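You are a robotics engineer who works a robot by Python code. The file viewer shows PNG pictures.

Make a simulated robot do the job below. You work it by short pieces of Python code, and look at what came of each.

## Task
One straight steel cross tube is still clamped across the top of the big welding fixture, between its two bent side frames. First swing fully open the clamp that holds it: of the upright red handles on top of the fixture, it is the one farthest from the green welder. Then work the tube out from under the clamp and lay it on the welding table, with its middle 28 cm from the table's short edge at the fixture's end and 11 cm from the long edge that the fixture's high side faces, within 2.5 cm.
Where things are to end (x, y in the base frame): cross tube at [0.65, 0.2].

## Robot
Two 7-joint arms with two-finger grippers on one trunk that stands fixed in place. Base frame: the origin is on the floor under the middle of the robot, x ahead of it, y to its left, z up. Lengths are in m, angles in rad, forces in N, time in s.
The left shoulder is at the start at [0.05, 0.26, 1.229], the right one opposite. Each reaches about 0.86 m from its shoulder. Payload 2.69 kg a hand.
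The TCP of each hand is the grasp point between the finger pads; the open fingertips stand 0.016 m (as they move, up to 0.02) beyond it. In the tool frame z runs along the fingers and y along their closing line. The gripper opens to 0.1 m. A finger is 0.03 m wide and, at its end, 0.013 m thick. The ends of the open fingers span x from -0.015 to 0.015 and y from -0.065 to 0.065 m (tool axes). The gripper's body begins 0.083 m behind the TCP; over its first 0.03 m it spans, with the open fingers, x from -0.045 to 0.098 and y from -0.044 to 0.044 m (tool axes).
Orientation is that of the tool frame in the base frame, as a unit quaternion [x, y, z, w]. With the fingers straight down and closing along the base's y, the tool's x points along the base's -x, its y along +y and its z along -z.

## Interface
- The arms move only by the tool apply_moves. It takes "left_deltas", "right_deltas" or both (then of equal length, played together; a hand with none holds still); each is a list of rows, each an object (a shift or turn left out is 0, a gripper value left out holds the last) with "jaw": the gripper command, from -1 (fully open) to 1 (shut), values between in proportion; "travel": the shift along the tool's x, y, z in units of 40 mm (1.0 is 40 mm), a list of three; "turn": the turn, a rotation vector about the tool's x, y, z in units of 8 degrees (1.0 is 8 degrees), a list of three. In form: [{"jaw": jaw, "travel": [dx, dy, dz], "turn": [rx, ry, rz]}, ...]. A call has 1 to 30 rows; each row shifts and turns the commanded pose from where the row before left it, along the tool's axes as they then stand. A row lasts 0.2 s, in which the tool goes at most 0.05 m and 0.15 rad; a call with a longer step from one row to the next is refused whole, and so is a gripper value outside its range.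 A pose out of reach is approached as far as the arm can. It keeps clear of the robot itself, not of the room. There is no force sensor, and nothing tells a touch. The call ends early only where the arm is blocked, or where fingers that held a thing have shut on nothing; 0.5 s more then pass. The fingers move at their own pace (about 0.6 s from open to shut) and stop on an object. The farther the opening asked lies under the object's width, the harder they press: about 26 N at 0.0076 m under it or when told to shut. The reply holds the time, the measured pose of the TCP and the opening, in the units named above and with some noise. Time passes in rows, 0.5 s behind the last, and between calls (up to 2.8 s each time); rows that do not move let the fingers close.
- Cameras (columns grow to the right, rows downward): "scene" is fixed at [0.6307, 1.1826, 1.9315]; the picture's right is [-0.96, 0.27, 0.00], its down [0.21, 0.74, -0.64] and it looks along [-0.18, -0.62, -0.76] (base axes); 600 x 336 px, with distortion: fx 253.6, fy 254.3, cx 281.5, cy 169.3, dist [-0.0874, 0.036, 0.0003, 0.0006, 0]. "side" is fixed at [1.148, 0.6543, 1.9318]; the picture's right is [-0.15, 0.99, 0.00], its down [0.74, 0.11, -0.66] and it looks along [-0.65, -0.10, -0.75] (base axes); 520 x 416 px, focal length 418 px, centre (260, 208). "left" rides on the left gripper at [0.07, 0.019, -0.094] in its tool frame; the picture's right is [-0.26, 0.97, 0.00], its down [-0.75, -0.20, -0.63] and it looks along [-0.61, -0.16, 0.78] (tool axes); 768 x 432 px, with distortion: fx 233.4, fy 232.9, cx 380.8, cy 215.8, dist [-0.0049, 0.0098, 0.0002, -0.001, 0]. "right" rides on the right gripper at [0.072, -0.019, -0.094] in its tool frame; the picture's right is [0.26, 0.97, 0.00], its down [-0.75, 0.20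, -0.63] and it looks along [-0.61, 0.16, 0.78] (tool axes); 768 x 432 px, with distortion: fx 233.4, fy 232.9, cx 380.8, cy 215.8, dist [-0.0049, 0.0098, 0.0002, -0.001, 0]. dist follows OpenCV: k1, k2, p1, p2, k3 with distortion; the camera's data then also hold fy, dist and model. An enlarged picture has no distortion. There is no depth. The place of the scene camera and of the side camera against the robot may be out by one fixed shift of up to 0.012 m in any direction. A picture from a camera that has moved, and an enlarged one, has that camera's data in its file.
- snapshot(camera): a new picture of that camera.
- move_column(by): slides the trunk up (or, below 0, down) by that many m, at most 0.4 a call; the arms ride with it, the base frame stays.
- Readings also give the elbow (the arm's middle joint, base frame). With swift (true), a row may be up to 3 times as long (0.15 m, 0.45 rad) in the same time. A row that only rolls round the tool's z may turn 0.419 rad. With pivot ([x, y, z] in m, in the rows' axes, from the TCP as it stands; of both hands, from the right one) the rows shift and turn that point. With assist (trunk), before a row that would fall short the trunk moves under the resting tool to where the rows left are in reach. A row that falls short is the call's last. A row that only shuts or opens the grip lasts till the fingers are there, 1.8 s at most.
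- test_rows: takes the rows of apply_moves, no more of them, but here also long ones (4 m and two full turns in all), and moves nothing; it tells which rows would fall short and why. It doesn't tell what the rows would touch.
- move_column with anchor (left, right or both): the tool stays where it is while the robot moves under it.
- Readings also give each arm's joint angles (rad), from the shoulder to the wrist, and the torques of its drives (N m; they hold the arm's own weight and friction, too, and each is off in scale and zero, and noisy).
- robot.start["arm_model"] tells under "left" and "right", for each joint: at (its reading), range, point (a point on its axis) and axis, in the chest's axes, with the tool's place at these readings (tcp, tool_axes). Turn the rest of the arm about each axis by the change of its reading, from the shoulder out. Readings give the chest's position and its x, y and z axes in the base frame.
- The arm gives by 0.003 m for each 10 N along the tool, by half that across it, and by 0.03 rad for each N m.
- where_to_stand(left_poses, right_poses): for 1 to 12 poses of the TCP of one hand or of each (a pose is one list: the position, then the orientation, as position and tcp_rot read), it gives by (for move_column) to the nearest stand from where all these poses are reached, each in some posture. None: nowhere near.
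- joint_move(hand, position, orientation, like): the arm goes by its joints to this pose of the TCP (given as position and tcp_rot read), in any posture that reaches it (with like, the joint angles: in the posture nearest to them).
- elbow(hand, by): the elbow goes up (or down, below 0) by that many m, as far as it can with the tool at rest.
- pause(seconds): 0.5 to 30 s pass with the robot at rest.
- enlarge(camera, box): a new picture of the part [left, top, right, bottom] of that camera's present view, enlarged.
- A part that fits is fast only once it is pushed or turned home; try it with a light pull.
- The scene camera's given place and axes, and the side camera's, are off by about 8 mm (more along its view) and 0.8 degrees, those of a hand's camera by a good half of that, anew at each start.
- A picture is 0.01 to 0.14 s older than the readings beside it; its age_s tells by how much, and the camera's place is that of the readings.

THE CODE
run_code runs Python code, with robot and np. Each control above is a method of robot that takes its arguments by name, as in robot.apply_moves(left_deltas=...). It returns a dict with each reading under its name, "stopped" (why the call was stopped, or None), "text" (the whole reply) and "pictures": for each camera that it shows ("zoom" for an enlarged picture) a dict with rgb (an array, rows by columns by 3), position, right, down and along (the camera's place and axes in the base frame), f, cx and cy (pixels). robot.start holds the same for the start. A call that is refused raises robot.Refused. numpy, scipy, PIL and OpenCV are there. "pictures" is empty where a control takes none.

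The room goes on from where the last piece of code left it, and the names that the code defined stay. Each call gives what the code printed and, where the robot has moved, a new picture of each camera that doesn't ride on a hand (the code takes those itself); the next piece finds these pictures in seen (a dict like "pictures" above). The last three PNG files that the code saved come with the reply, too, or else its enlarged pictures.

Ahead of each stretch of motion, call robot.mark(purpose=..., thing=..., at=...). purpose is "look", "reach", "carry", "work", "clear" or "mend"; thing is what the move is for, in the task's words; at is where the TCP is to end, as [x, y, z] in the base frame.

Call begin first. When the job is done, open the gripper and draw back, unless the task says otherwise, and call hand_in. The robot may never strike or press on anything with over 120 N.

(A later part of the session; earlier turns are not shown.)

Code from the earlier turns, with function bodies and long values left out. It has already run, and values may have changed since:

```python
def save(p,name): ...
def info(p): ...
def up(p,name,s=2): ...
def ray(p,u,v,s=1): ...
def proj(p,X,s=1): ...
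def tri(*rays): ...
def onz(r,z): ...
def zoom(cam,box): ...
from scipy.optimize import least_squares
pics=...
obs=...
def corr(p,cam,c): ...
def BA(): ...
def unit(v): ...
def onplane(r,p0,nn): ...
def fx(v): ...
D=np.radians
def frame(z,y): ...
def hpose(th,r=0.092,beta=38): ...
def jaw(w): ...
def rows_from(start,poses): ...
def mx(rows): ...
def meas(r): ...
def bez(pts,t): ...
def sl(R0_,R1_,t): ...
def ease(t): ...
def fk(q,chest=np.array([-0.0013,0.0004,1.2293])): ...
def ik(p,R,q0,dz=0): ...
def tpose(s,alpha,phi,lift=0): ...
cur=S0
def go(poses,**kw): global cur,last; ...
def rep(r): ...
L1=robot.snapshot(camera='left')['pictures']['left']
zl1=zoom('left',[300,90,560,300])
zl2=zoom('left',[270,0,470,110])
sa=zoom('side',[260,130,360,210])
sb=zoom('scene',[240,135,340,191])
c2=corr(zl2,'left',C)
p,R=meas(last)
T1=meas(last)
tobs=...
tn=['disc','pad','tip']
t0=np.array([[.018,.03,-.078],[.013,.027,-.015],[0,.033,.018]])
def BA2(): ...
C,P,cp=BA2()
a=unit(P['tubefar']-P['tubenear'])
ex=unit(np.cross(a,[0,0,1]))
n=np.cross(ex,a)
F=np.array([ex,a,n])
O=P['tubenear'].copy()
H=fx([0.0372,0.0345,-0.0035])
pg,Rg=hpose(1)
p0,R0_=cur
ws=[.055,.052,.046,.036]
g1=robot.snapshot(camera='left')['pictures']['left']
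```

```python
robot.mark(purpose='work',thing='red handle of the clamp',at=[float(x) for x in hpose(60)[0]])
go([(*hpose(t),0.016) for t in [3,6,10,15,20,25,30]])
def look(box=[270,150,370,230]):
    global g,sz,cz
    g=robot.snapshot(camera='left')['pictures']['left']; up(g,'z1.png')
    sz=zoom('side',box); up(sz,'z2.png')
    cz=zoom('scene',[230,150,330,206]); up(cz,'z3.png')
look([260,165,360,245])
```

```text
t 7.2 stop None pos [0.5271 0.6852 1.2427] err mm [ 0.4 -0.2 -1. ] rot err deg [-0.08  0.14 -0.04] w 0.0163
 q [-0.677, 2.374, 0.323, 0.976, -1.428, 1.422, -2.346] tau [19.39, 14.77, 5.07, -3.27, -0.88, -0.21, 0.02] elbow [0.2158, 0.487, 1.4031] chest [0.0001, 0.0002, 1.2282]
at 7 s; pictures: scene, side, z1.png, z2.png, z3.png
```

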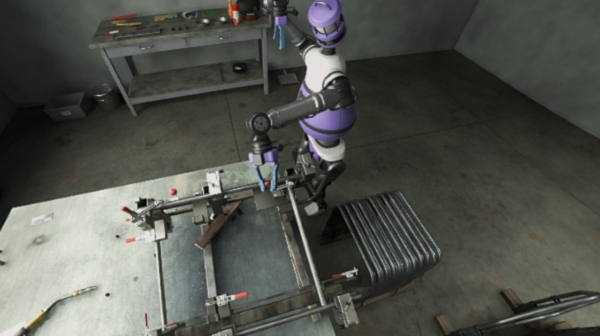

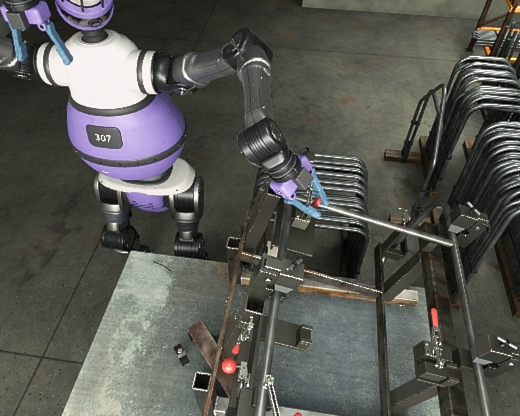

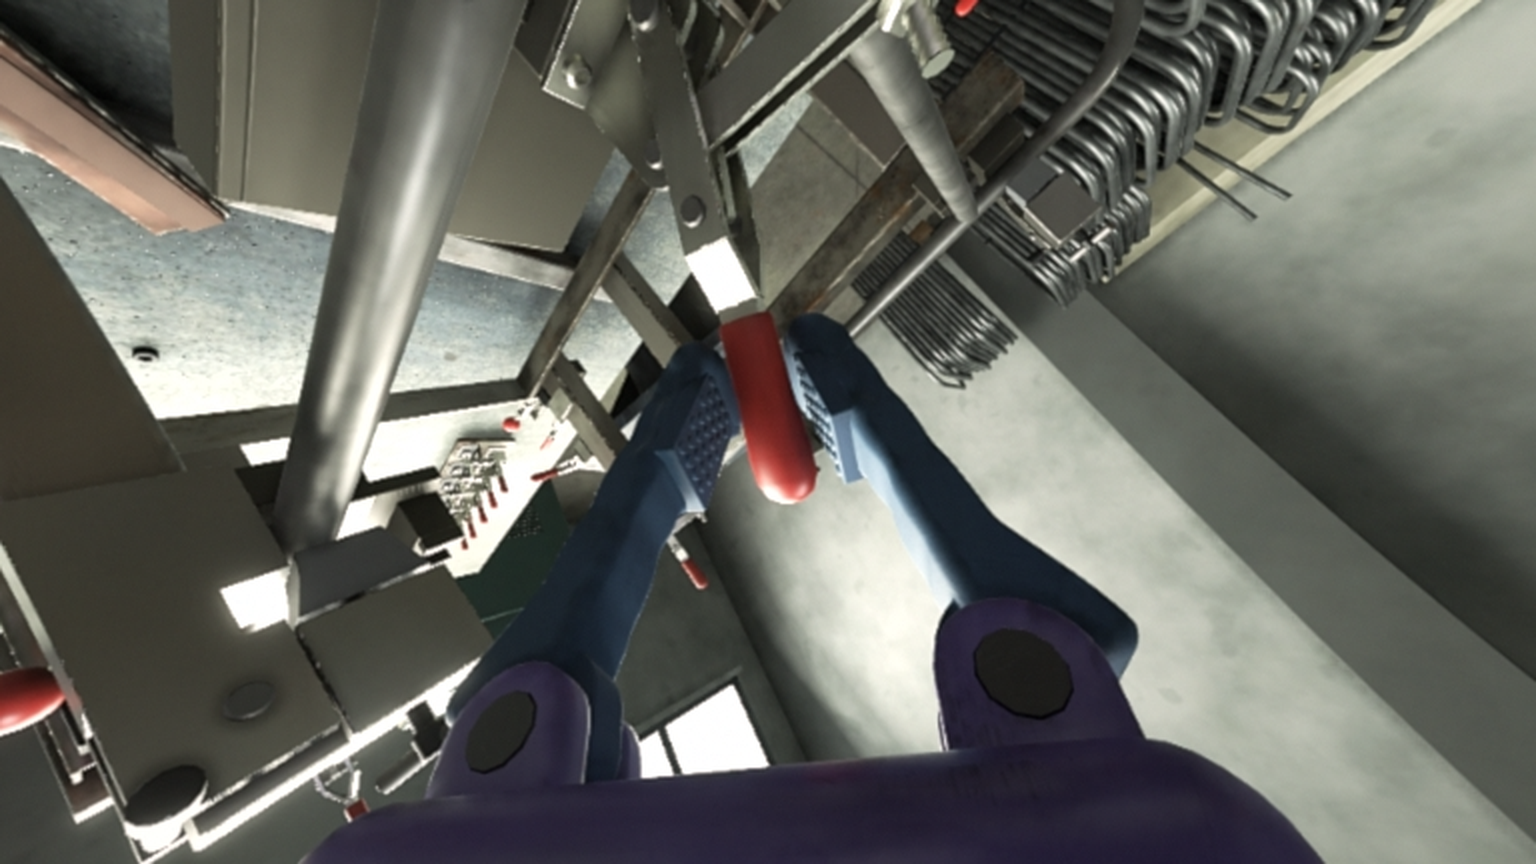

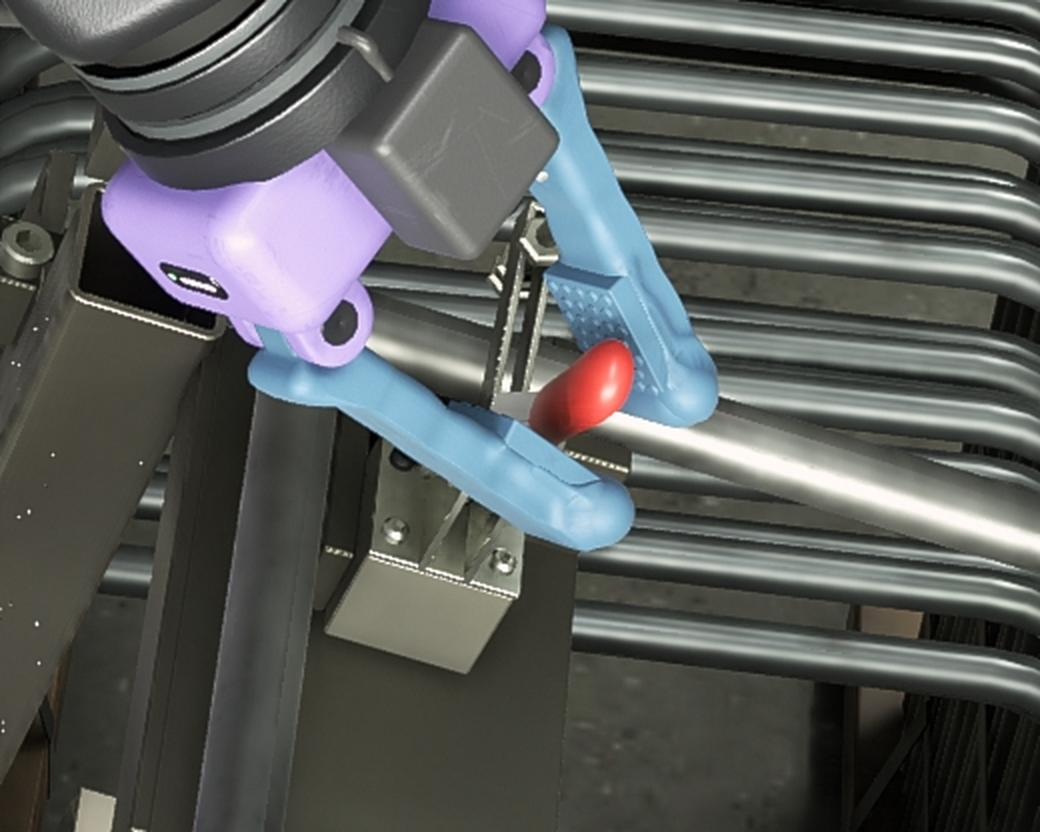

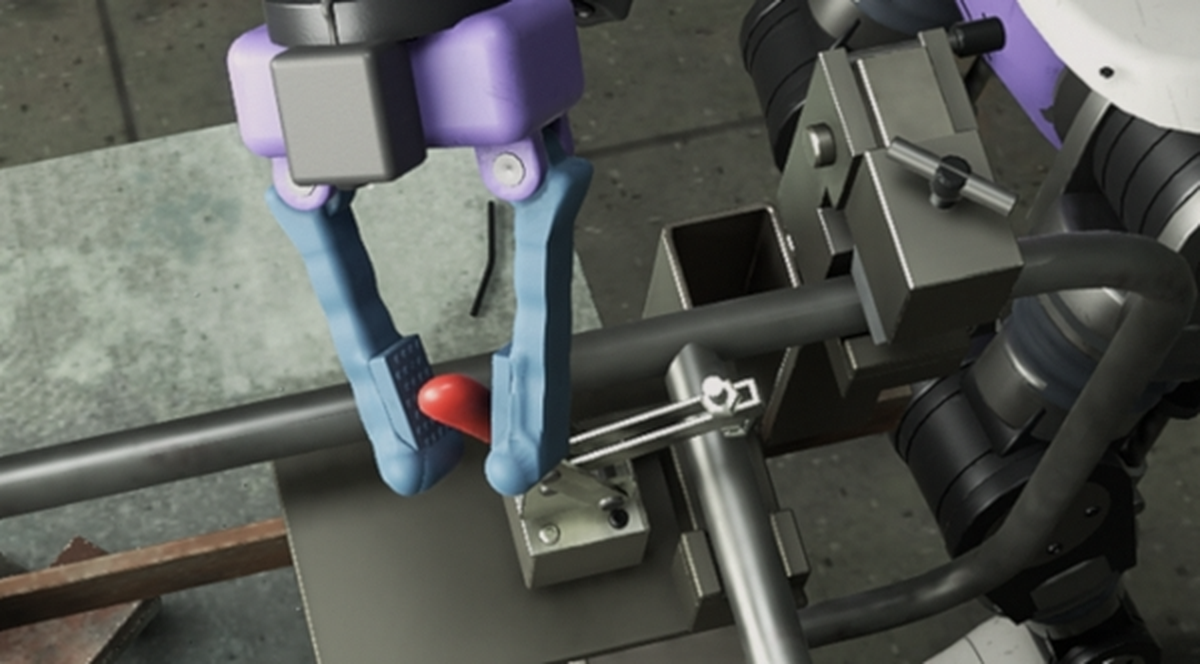

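```python
def force(r,ref):
    q=np.array(r['left_joint angles']); p,R,pts=fk(q)
    J=np.array([np.cross(ax,p-pt) for pt,ax in pts])
    dt=np.array(r['left_joint torques'])-np.array(ref['left_joint torques'])
    W=np.diag([1,1,1.5,1.5,3,3,3.])
    return np.linalg.lstsq(W@J,W@dt,rcond=None)[0].round(1)
ref=last
go([(*hpose(t),0.016) for t in [35,40,45,49,52]])
print(force(last,ref))
look([260,165,360,245])
```

```text
t 8.7 stop None pos [0.5537 0.6798 1.2198] err mm [ 0.5  0.5 -1.7] rot err deg [0.05 0.1  0.04] w 0.0163
 q [-0.805, 2.416, 0.368, 0.878, -1.393, 1.395, -2.733] tau [21.12, 12.95, 4.56, -3.43, -0.81, -0.09, -0.07] elbow [0.2436, 0.4718, 1.3891] chest [-0.0015, 0.0002, 1.2285]
[-1.5  0.7  0.5]
at 9 s; pictures: scene, side, z1.png, z2.png, z3.png
```

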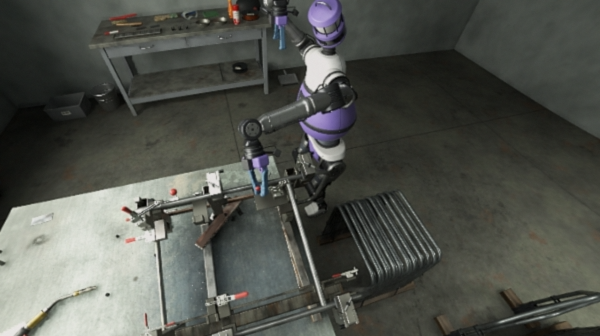

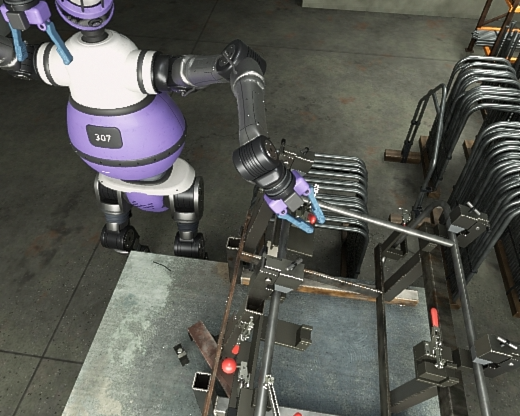

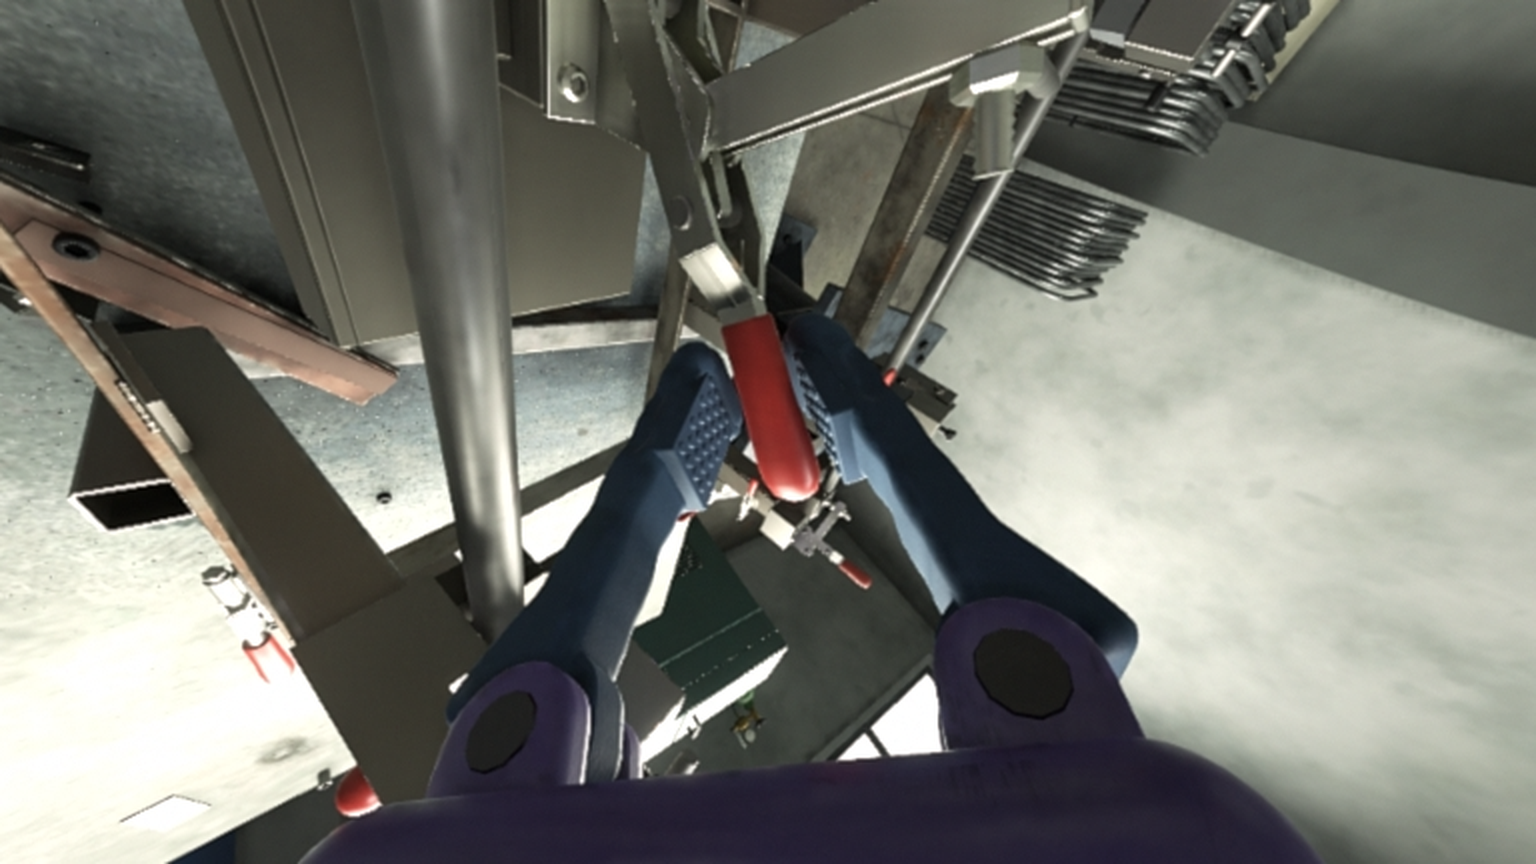

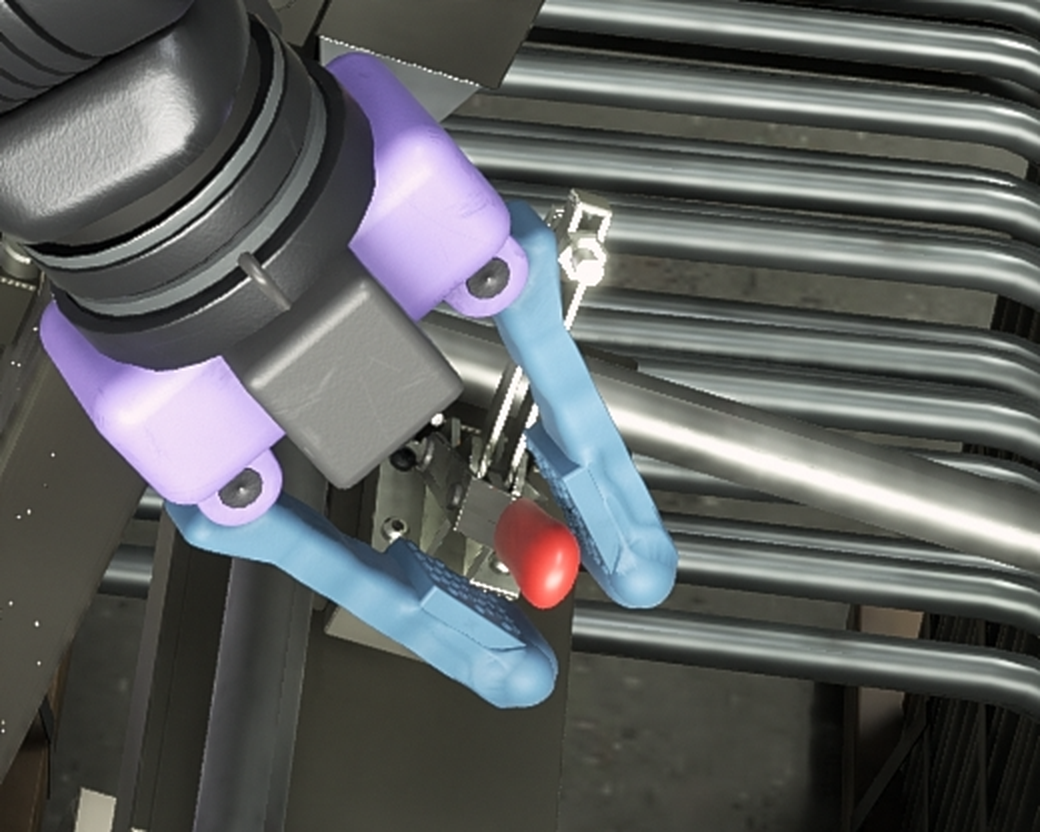

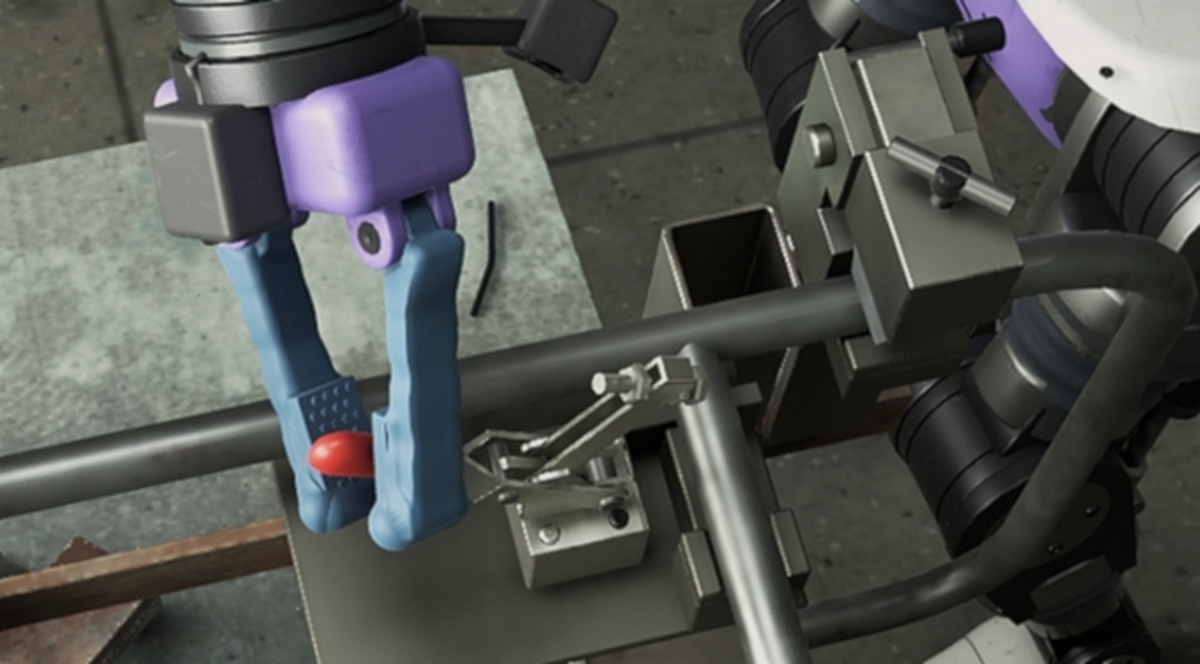

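```python
def hang():
    z=zoom('side',[280,185,350,255]); im=z['rgb'].astype(int)
    m=(im[...,0]>110)&(im[...,0]>1.6*im[...,1])&(im[...,0]>1.6*im[...,2])
    ys,xs=np.nonzero(m); c=corr(z,'side',C)
    if len(ys)==0: return None
    ym=ys.max()
    ts=np.arange(30,110,.25); v=[proj(c,H+0.1085*(np.cos(D(t))*n+np.sin(D(t))*ex))[1]+0.0068*z['f']/0.92 for t in ts]
    return float(np.interp(ym,v,ts))
print('angle',hang())
ref=last
go([(*hpose(t),0.016) for t in [56,59]])
print(force(last,ref),'angle',hang())
look([260,165,360,245])
```

```text
angle 50.949016941352866
t 9.6 stop None pos [0.5587 0.6769 1.213 ] err mm [-0.9  0.1  0.4] rot err deg [-0.23  0.07  0.05] w 0.0163
 q [-0.834, 2.424, 0.377, 0.86, -1.388, 1.384, -2.838] tau [19.9, 13.13, 4.49, -3.69, -0.72, -0.16, 0.02] elbow [0.2495, 0.4713, 1.3847] chest [-0.0013, 0.0001, 1.2285]
[ 0.7  0.5 -1.1] angle 57.3815045375815
at 10 s; pictures: scene, side, z1.png, z2.png, z3.png
```

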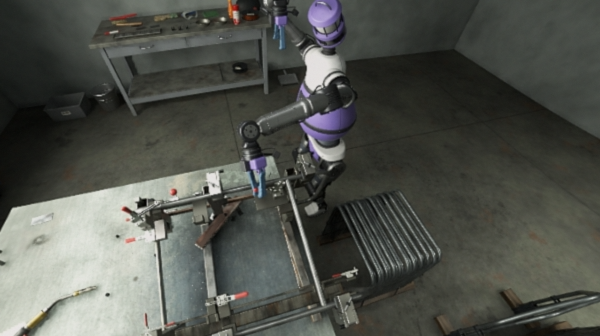

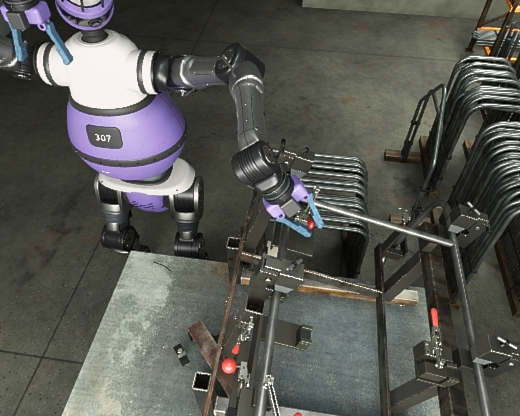

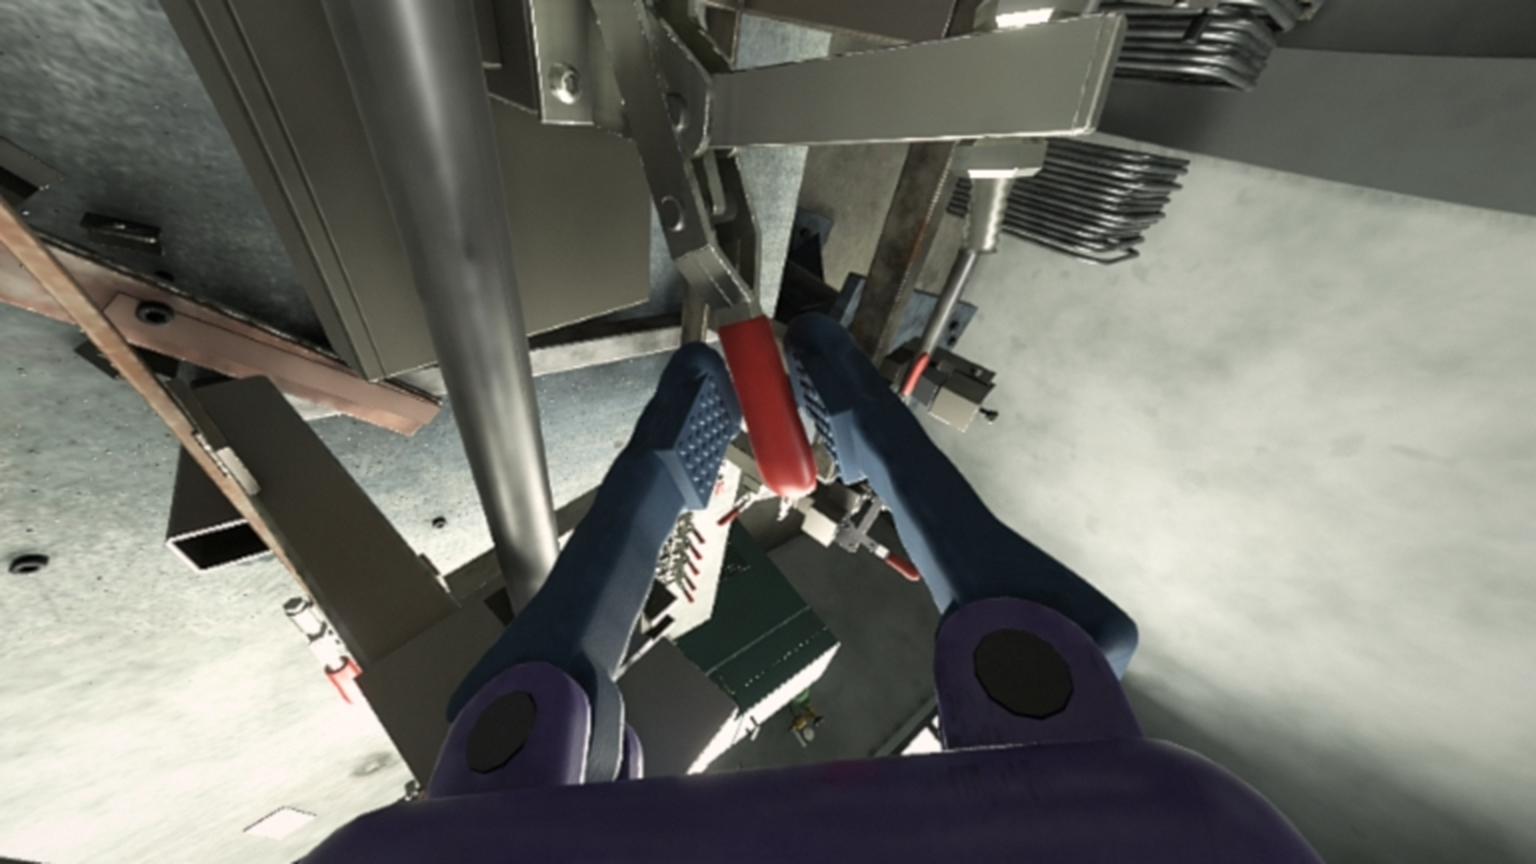

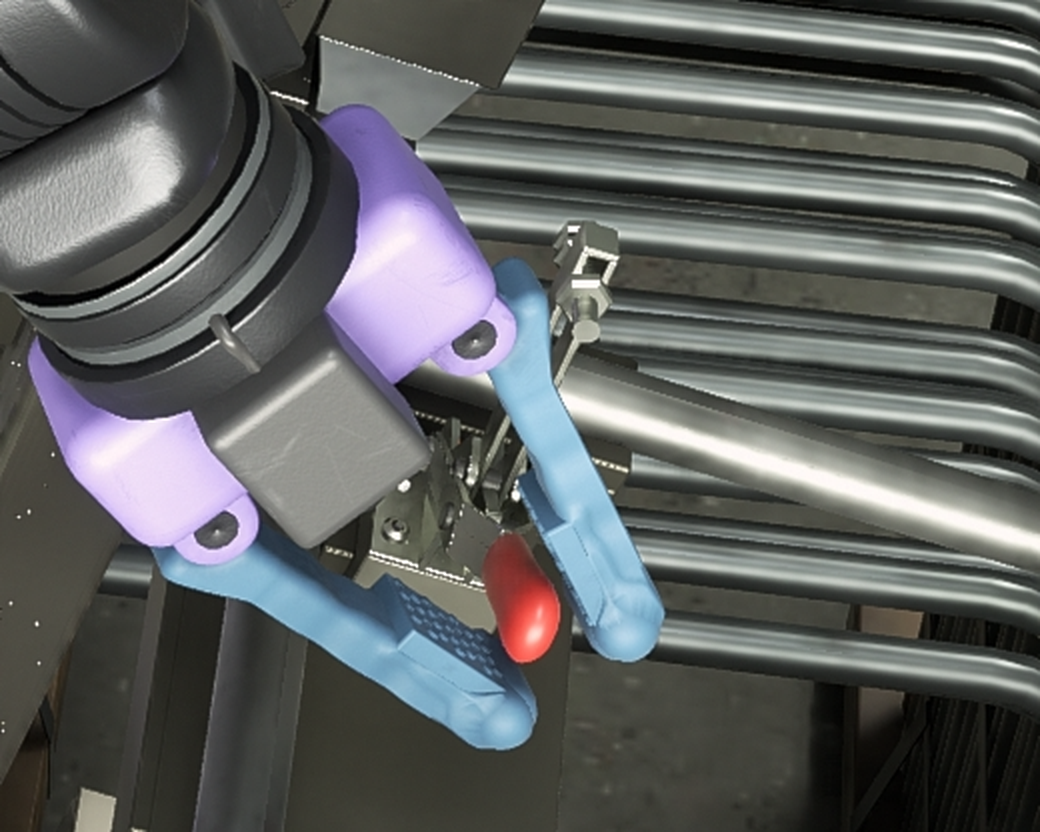

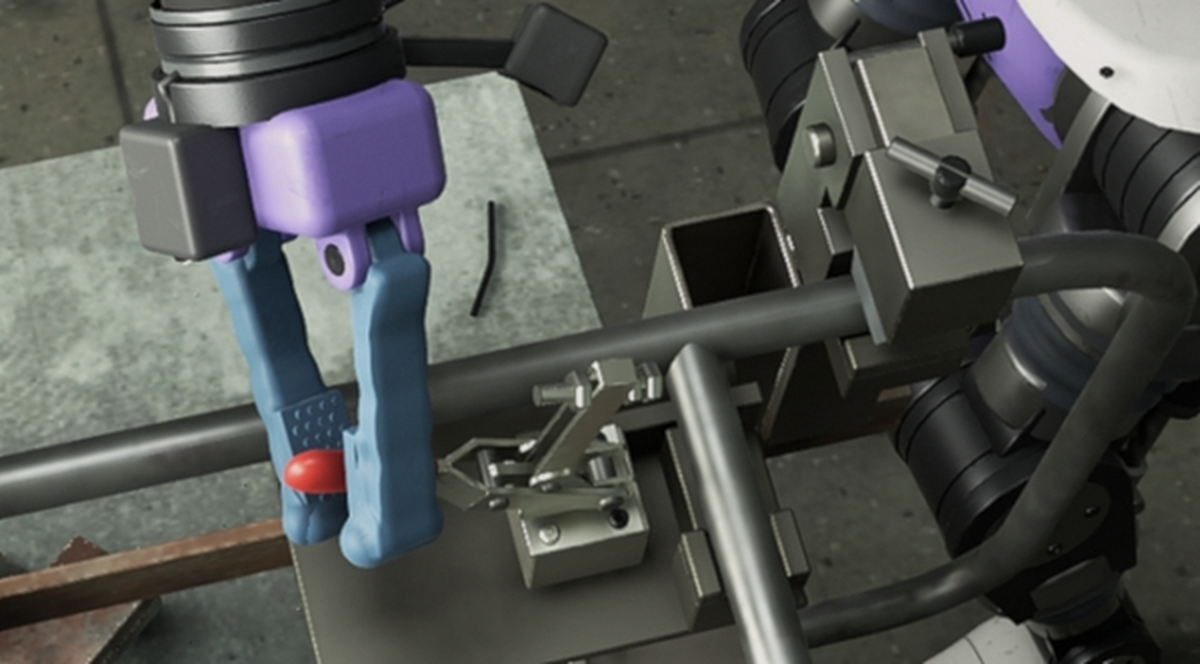

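```python
ref=last
go([(hpose(t)[0],hpose(tr_)[1],0.016) for t,tr_ in [(63,62),(66,64)]])
print(force(last,ref),'angle',hang())
look([260,165,360,245])
```

```text
t 10.5 stop None pos [0.5642 0.6764 1.203 ] err mm [-0.6  2.2  0.1] rot err deg [0.21 0.08 0.08] w 0.0163
 q [-0.86, 2.429, 0.379, 0.857, -1.389, 1.372, -2.897] tau [19.68, 13.16, 5.39, -2.34, 0.24, -0.65, -0.02] elbow [0.2545, 0.4696, 1.382] chest [-0.0019, 0.0002, 1.2286]
[ 2.3 -2.4 -2.5] angle 61.707044722593096
at 10 s; pictures: scene, side, z1.png, z2.png, z3.png
```

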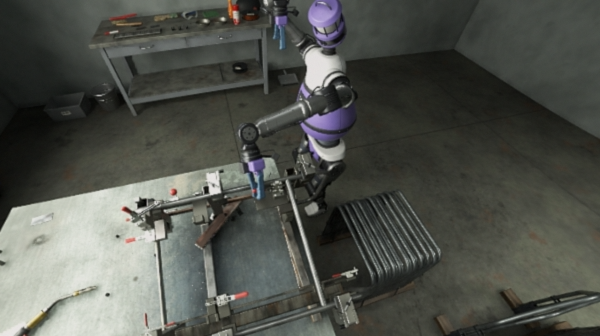

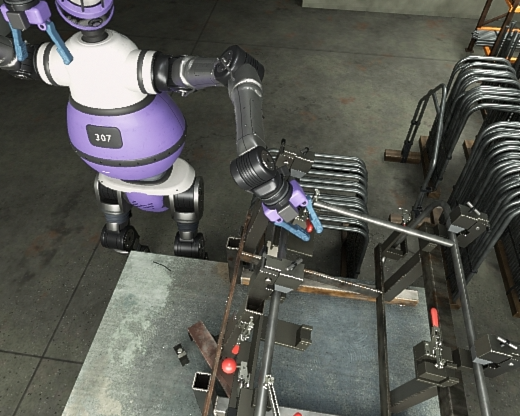

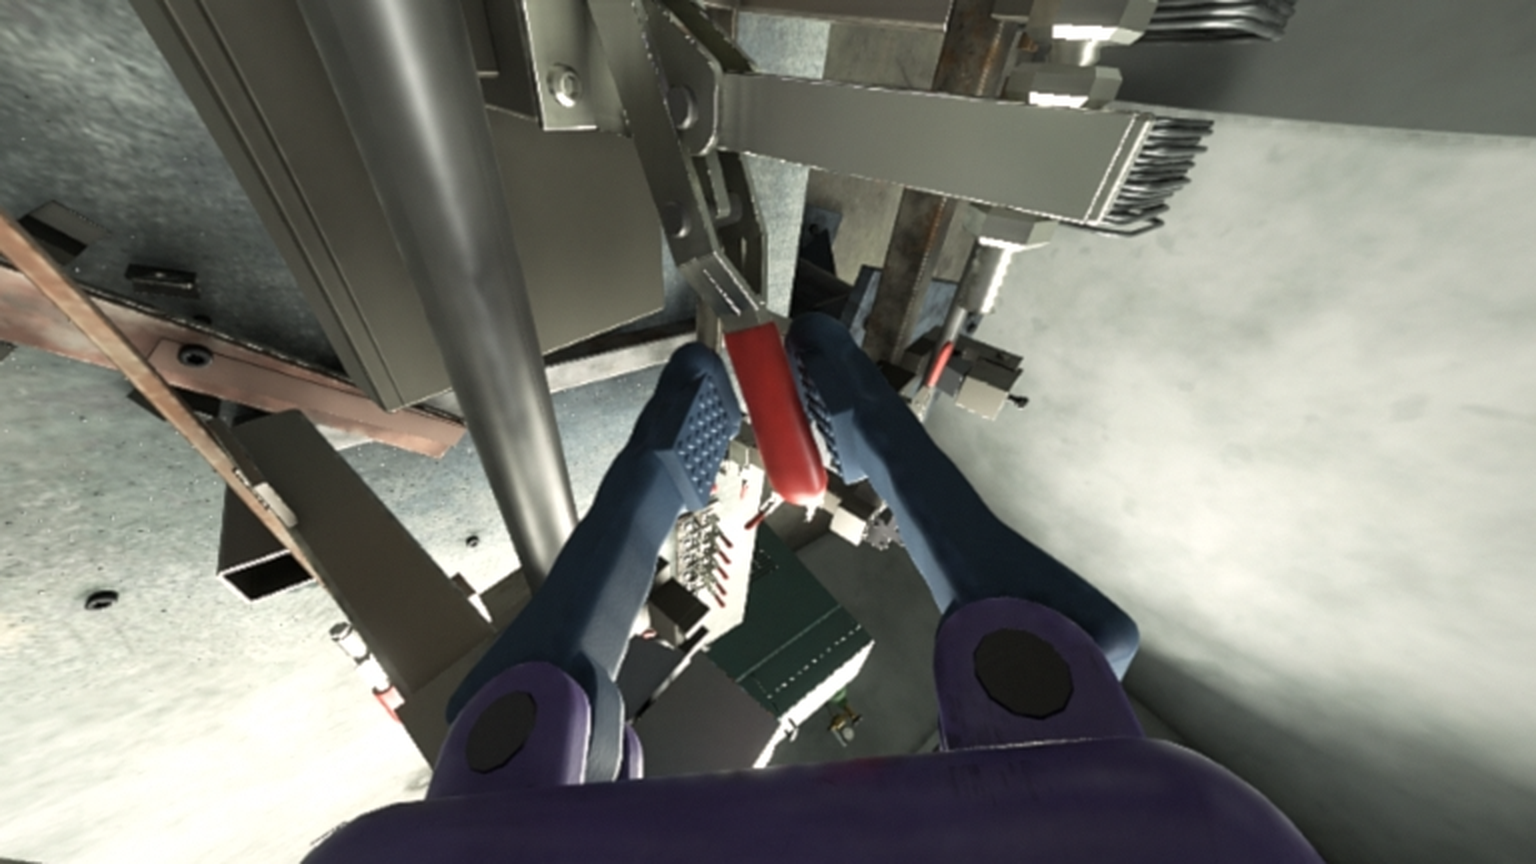

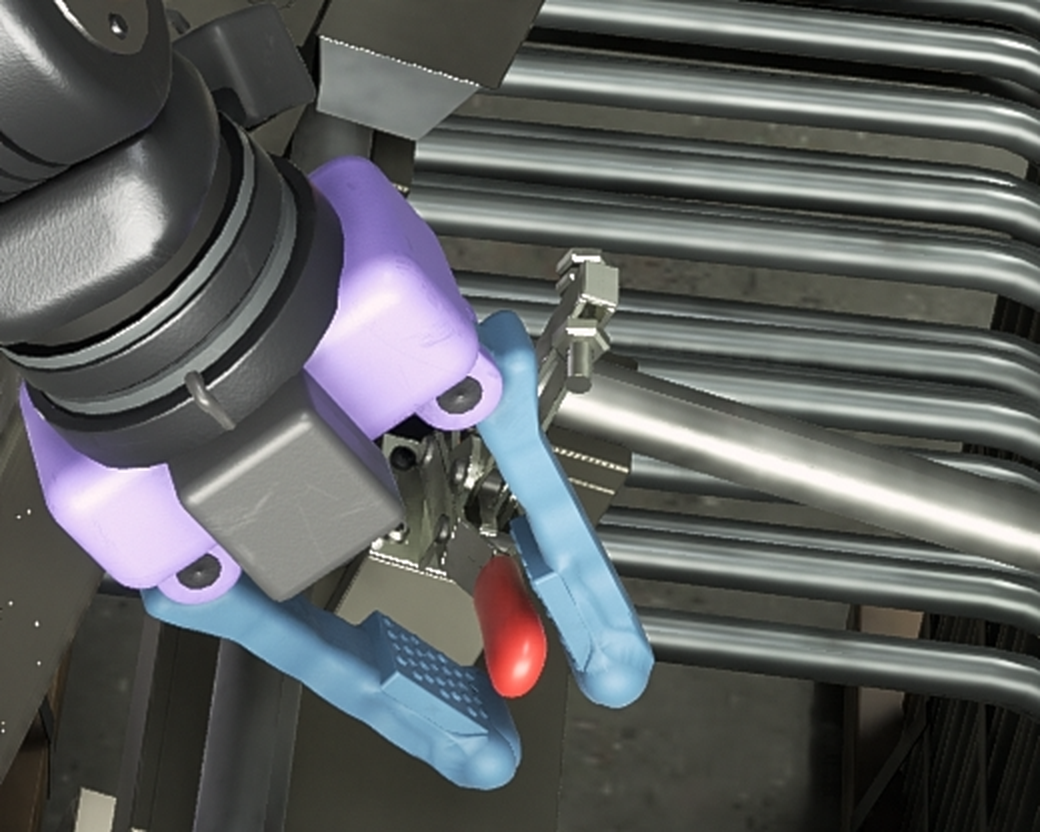

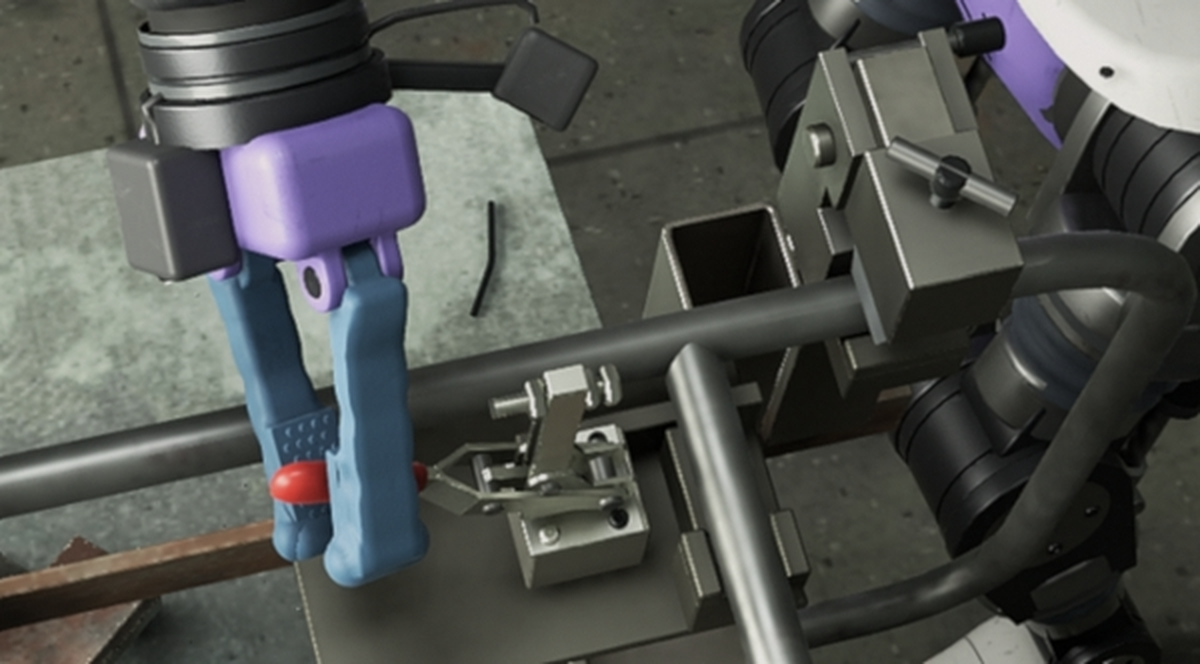

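```python
go([(hpose(t)[0],hpose(tr_)[1],0.016) for t,tr_ in [(68.5,65),(70.5,65.5)]])
print(force(last,ref),'angle',hang())
look([260,165,360,245])
```

```text
t 11.1 stop None pos [0.5643 0.6765 1.2012] err mm [-3.1  4.1  4.7] rot err deg [ 0.29 -0.19  0.41] w 0.0176
 q [-0.867, 2.429, 0.38, 0.855, -1.389, 1.363, -2.911] tau [13.81, 15.02, 7.36, 0.1, 2.37, -1.14, -0.27] elbow [0.2555, 0.467, 1.3787] chest [-0.0022, 0.0006, 1.2297]
[  6.7  -7.9 -11. ] angle 61.707044722593096
at 11 s; pictures: scene, side, z1.png, z2.png, z3.png
```

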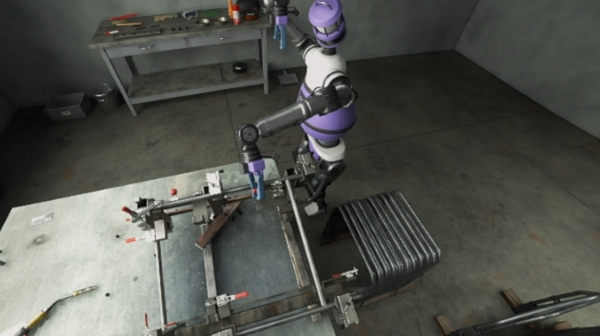

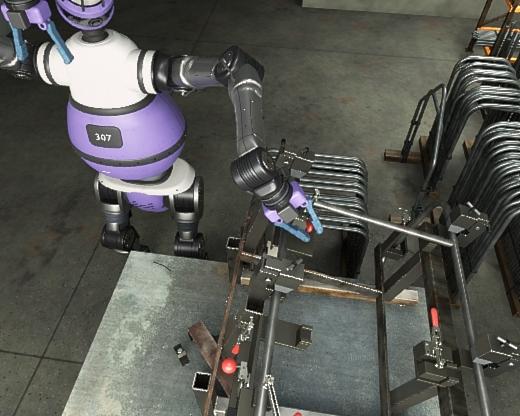

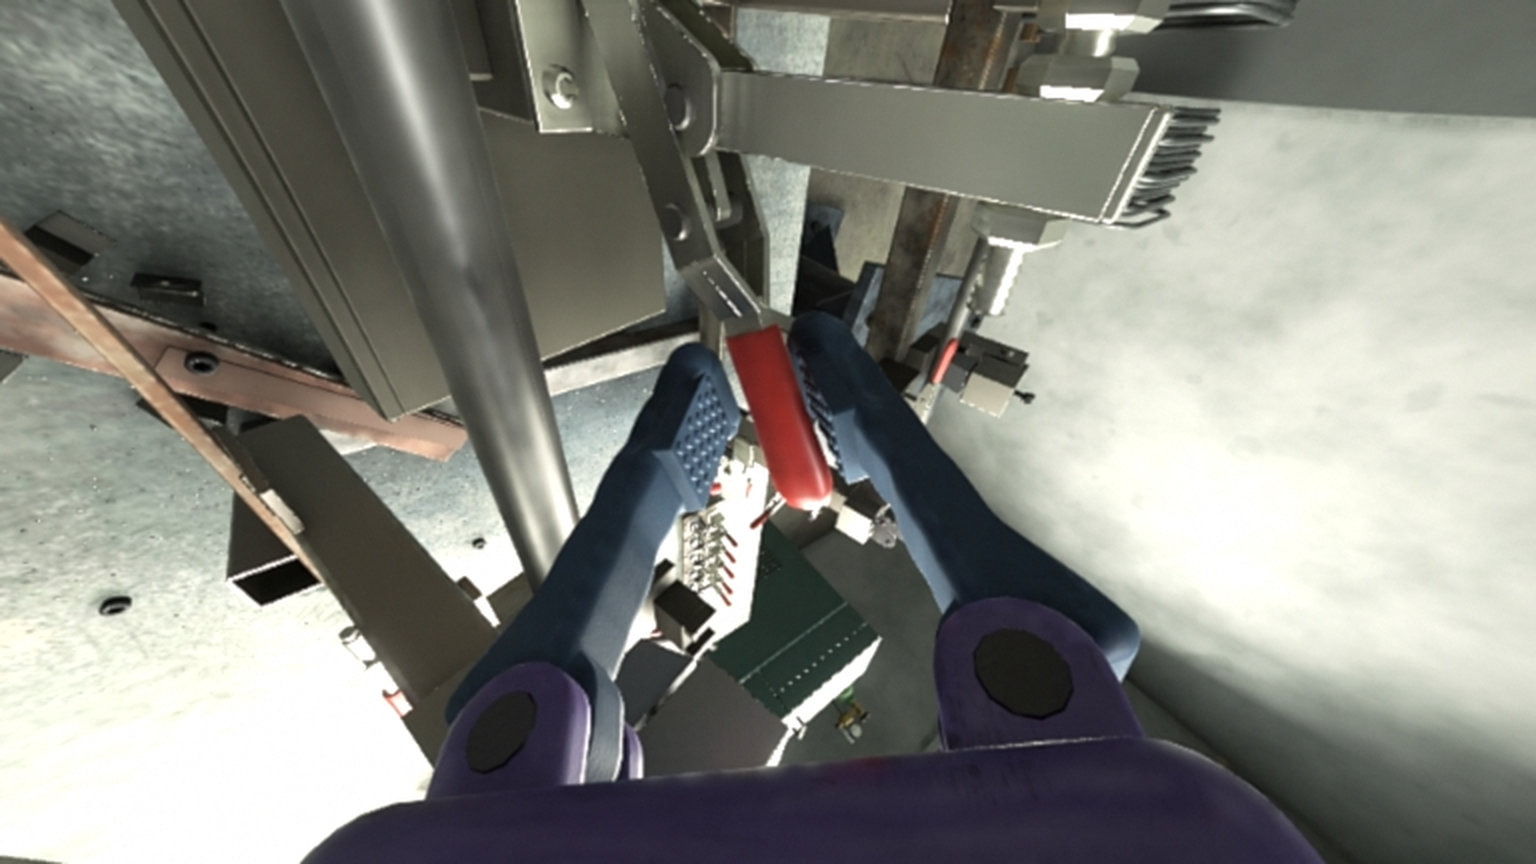

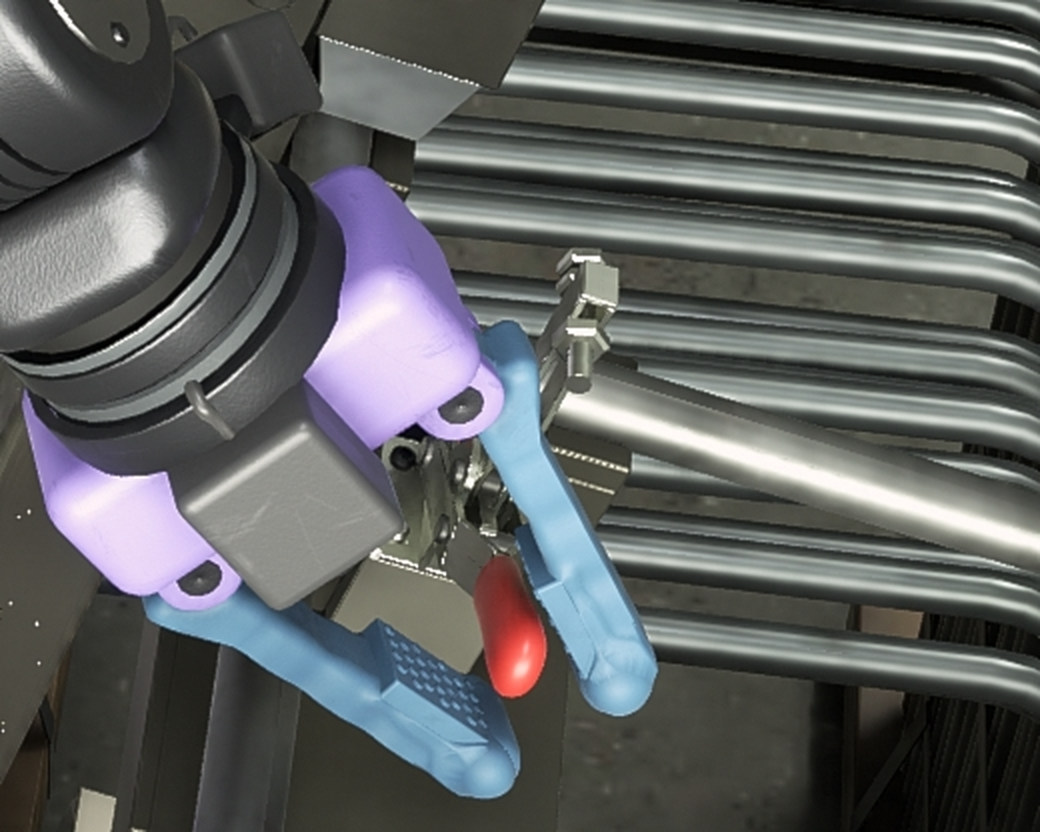

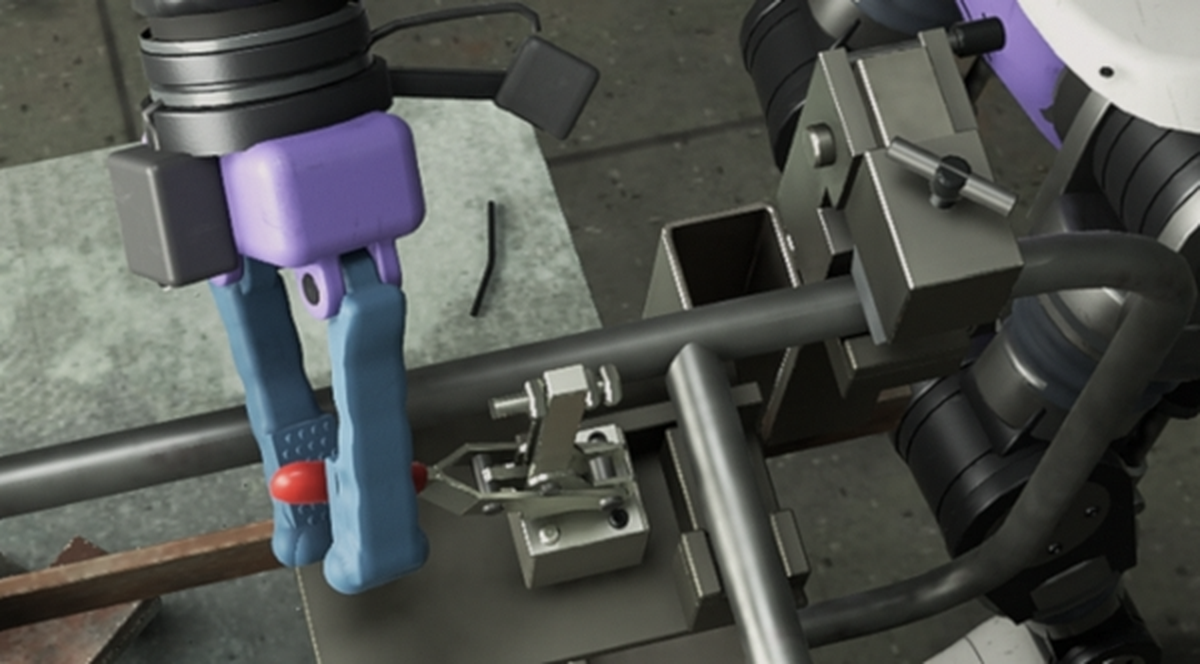

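```python
def boxpts(x,y,z,st=0.006):
    g=[np.linspace(l,h,max(2,int((h-l)/st)+1)) for l,h in(x,y,z)]
    return np.stack(np.meshgrid(*g),-1).reshape(-1,3)
def handpts(w):
    fs=[]
    for s in(-1,1):
        for z in np.linspace(-0.083,0.018,18):
            t=(z+0.073)/0.088; yc=0.034*(1-t)+(w/2+0.0065)*t
            for x in np.linspace(-.015,.015,5):
                for dy in(-.0065,.008): fs.append([x,s*(yc+dy),z])
    return {'fing':np.array(fs),'body':np.r_[boxpts((-.045,.03),(-.046,.046),(-.13,-.08)),boxpts((-.048,.048),(-.048,.048),(-.25,-.13),.012)],'cam':boxpts((.03,.1),(-.005,.044),(-.145,-.083))}
OB={'bar':((.02,.07),(.027,.042),(0,.09)),'sc1':((-.11,-.045),(-.062,.03),(-.05,.095)),'sc2':((.22,.3),(-.062,.03),(-.05,.095)),'side':((-.15,.6),(-.018,.004),(-.02,0.001)),'cbase':((.028,.066),(.015,.055),(-.05,.022)),'sc3':((-.09,-.025),(.41,.51),(-.05,.095))}
hl=np.array([H+r_*(np.cos(D(61.7))*n+np.sin(D(61.7))*ex) for r_ in np.linspace(0,.109,30)])
def bdist(X,b):
    Y=(X-O)@F.T; b=np.array(b); return np.linalg.norm(np.maximum(0,np.maximum(b[:,0]-Y,Y-b[:,1])),axis=1).min()
def clear(p,R,w,extra=None):
    out=[]; hp=handpts(w)
    if extra is not None: hp['tube']=extra
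    for k,X in hp.items():
        X=p+X@R.T
        for o,b in OB.items(): out.append((round(bdist(X,b)*1000),k,o))
        out.append((round((np.linalg.norm(X[:,None]-hl[None],axis=2).min()-.006)*1000),k,'handle'))
    return sorted(out)[:3]
qn=np.array(last['left_joint angles'])
for al,ph in [(15,35),(15,45),(20,30),(20,40),(25,30),(25,40)]:
    for lift in(0,.035):
        q,e=ik(*tpose(.215,al,ph,lift),np.array([-0.74,2.0,0.5,0.79,-1.31,1.2,-2.07])); print(al,ph,lift,q.round(2),round(e,3))
# tube width and axis from the zooms
tz=zoom('side',[340,190,430,262]); up(tz,'z1.png'); c=corr(tz,'side',C)
print([proj(c,fx([0,s,-.009]),2) for s in(.15,.218,.3)])
tz2=zoom('scene',[255,205,355,261]); up(tz2,'z2.png'); c=corr(tz2,'scene',C)
print([proj(c,fx([0,s,-.009]),2) for s in(.15,.218,.28)],tz['f'],tz2['f'])
```

```text
15 35 0 [-0.91  1.82  0.71  0.55 -0.87  1.18 -2.33] 0.001
15 35 0.035 [-1.04  1.92  0.83  0.3  -0.82  1.3  -2.42] 0.002
15 45 0 [-0.67  1.65  0.65  0.76 -1.    1.03 -2.25] 0.0
15 45 0.035 [-0.71  1.73  0.69  0.64 -0.94  1.1  -2.29] 0.0
20 30 0 [-0.85  1.84  0.64  0.61 -1.02  1.16 -2.24] 0.0
20 30 0.035 [-0.94  1.92  0.72  0.42 -0.95  1.26 -2.32] 0.001
20 40 0 [-0.62  1.67  0.62  0.81 -1.17  1.04 -2.14] 0.0
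20 40 0.035 [-0.65  1.75  0.64  0.69 -1.1   1.1  -2.19] 0.0
25 30 0 [-0.7   1.79  0.56  0.76 -1.21  1.09 -2.1 ] 0.0
25 30 0.035 [-0.74  1.86  0.6   0.63 -1.14  1.16 -2.17] 0.0
25 40 0 [-0.55  1.62  0.64  0.92 -1.4   1.01 -1.99] 0.0
25 40 0.035 [-0.53  1.69  0.62  0.83 -1.32  1.06 -2.04] 0.0
[array([101.5624, 263.774 ]), array([392.7107, 351.8359]), array([738.104 , 456.3049])]
[array([522.0502, 157.4197]), array([587.8025, 380.8194]), array([651.3835, 596.8416])] 2414.5 1468.5
at 11 s; pictures: z1.png, z2.png
```

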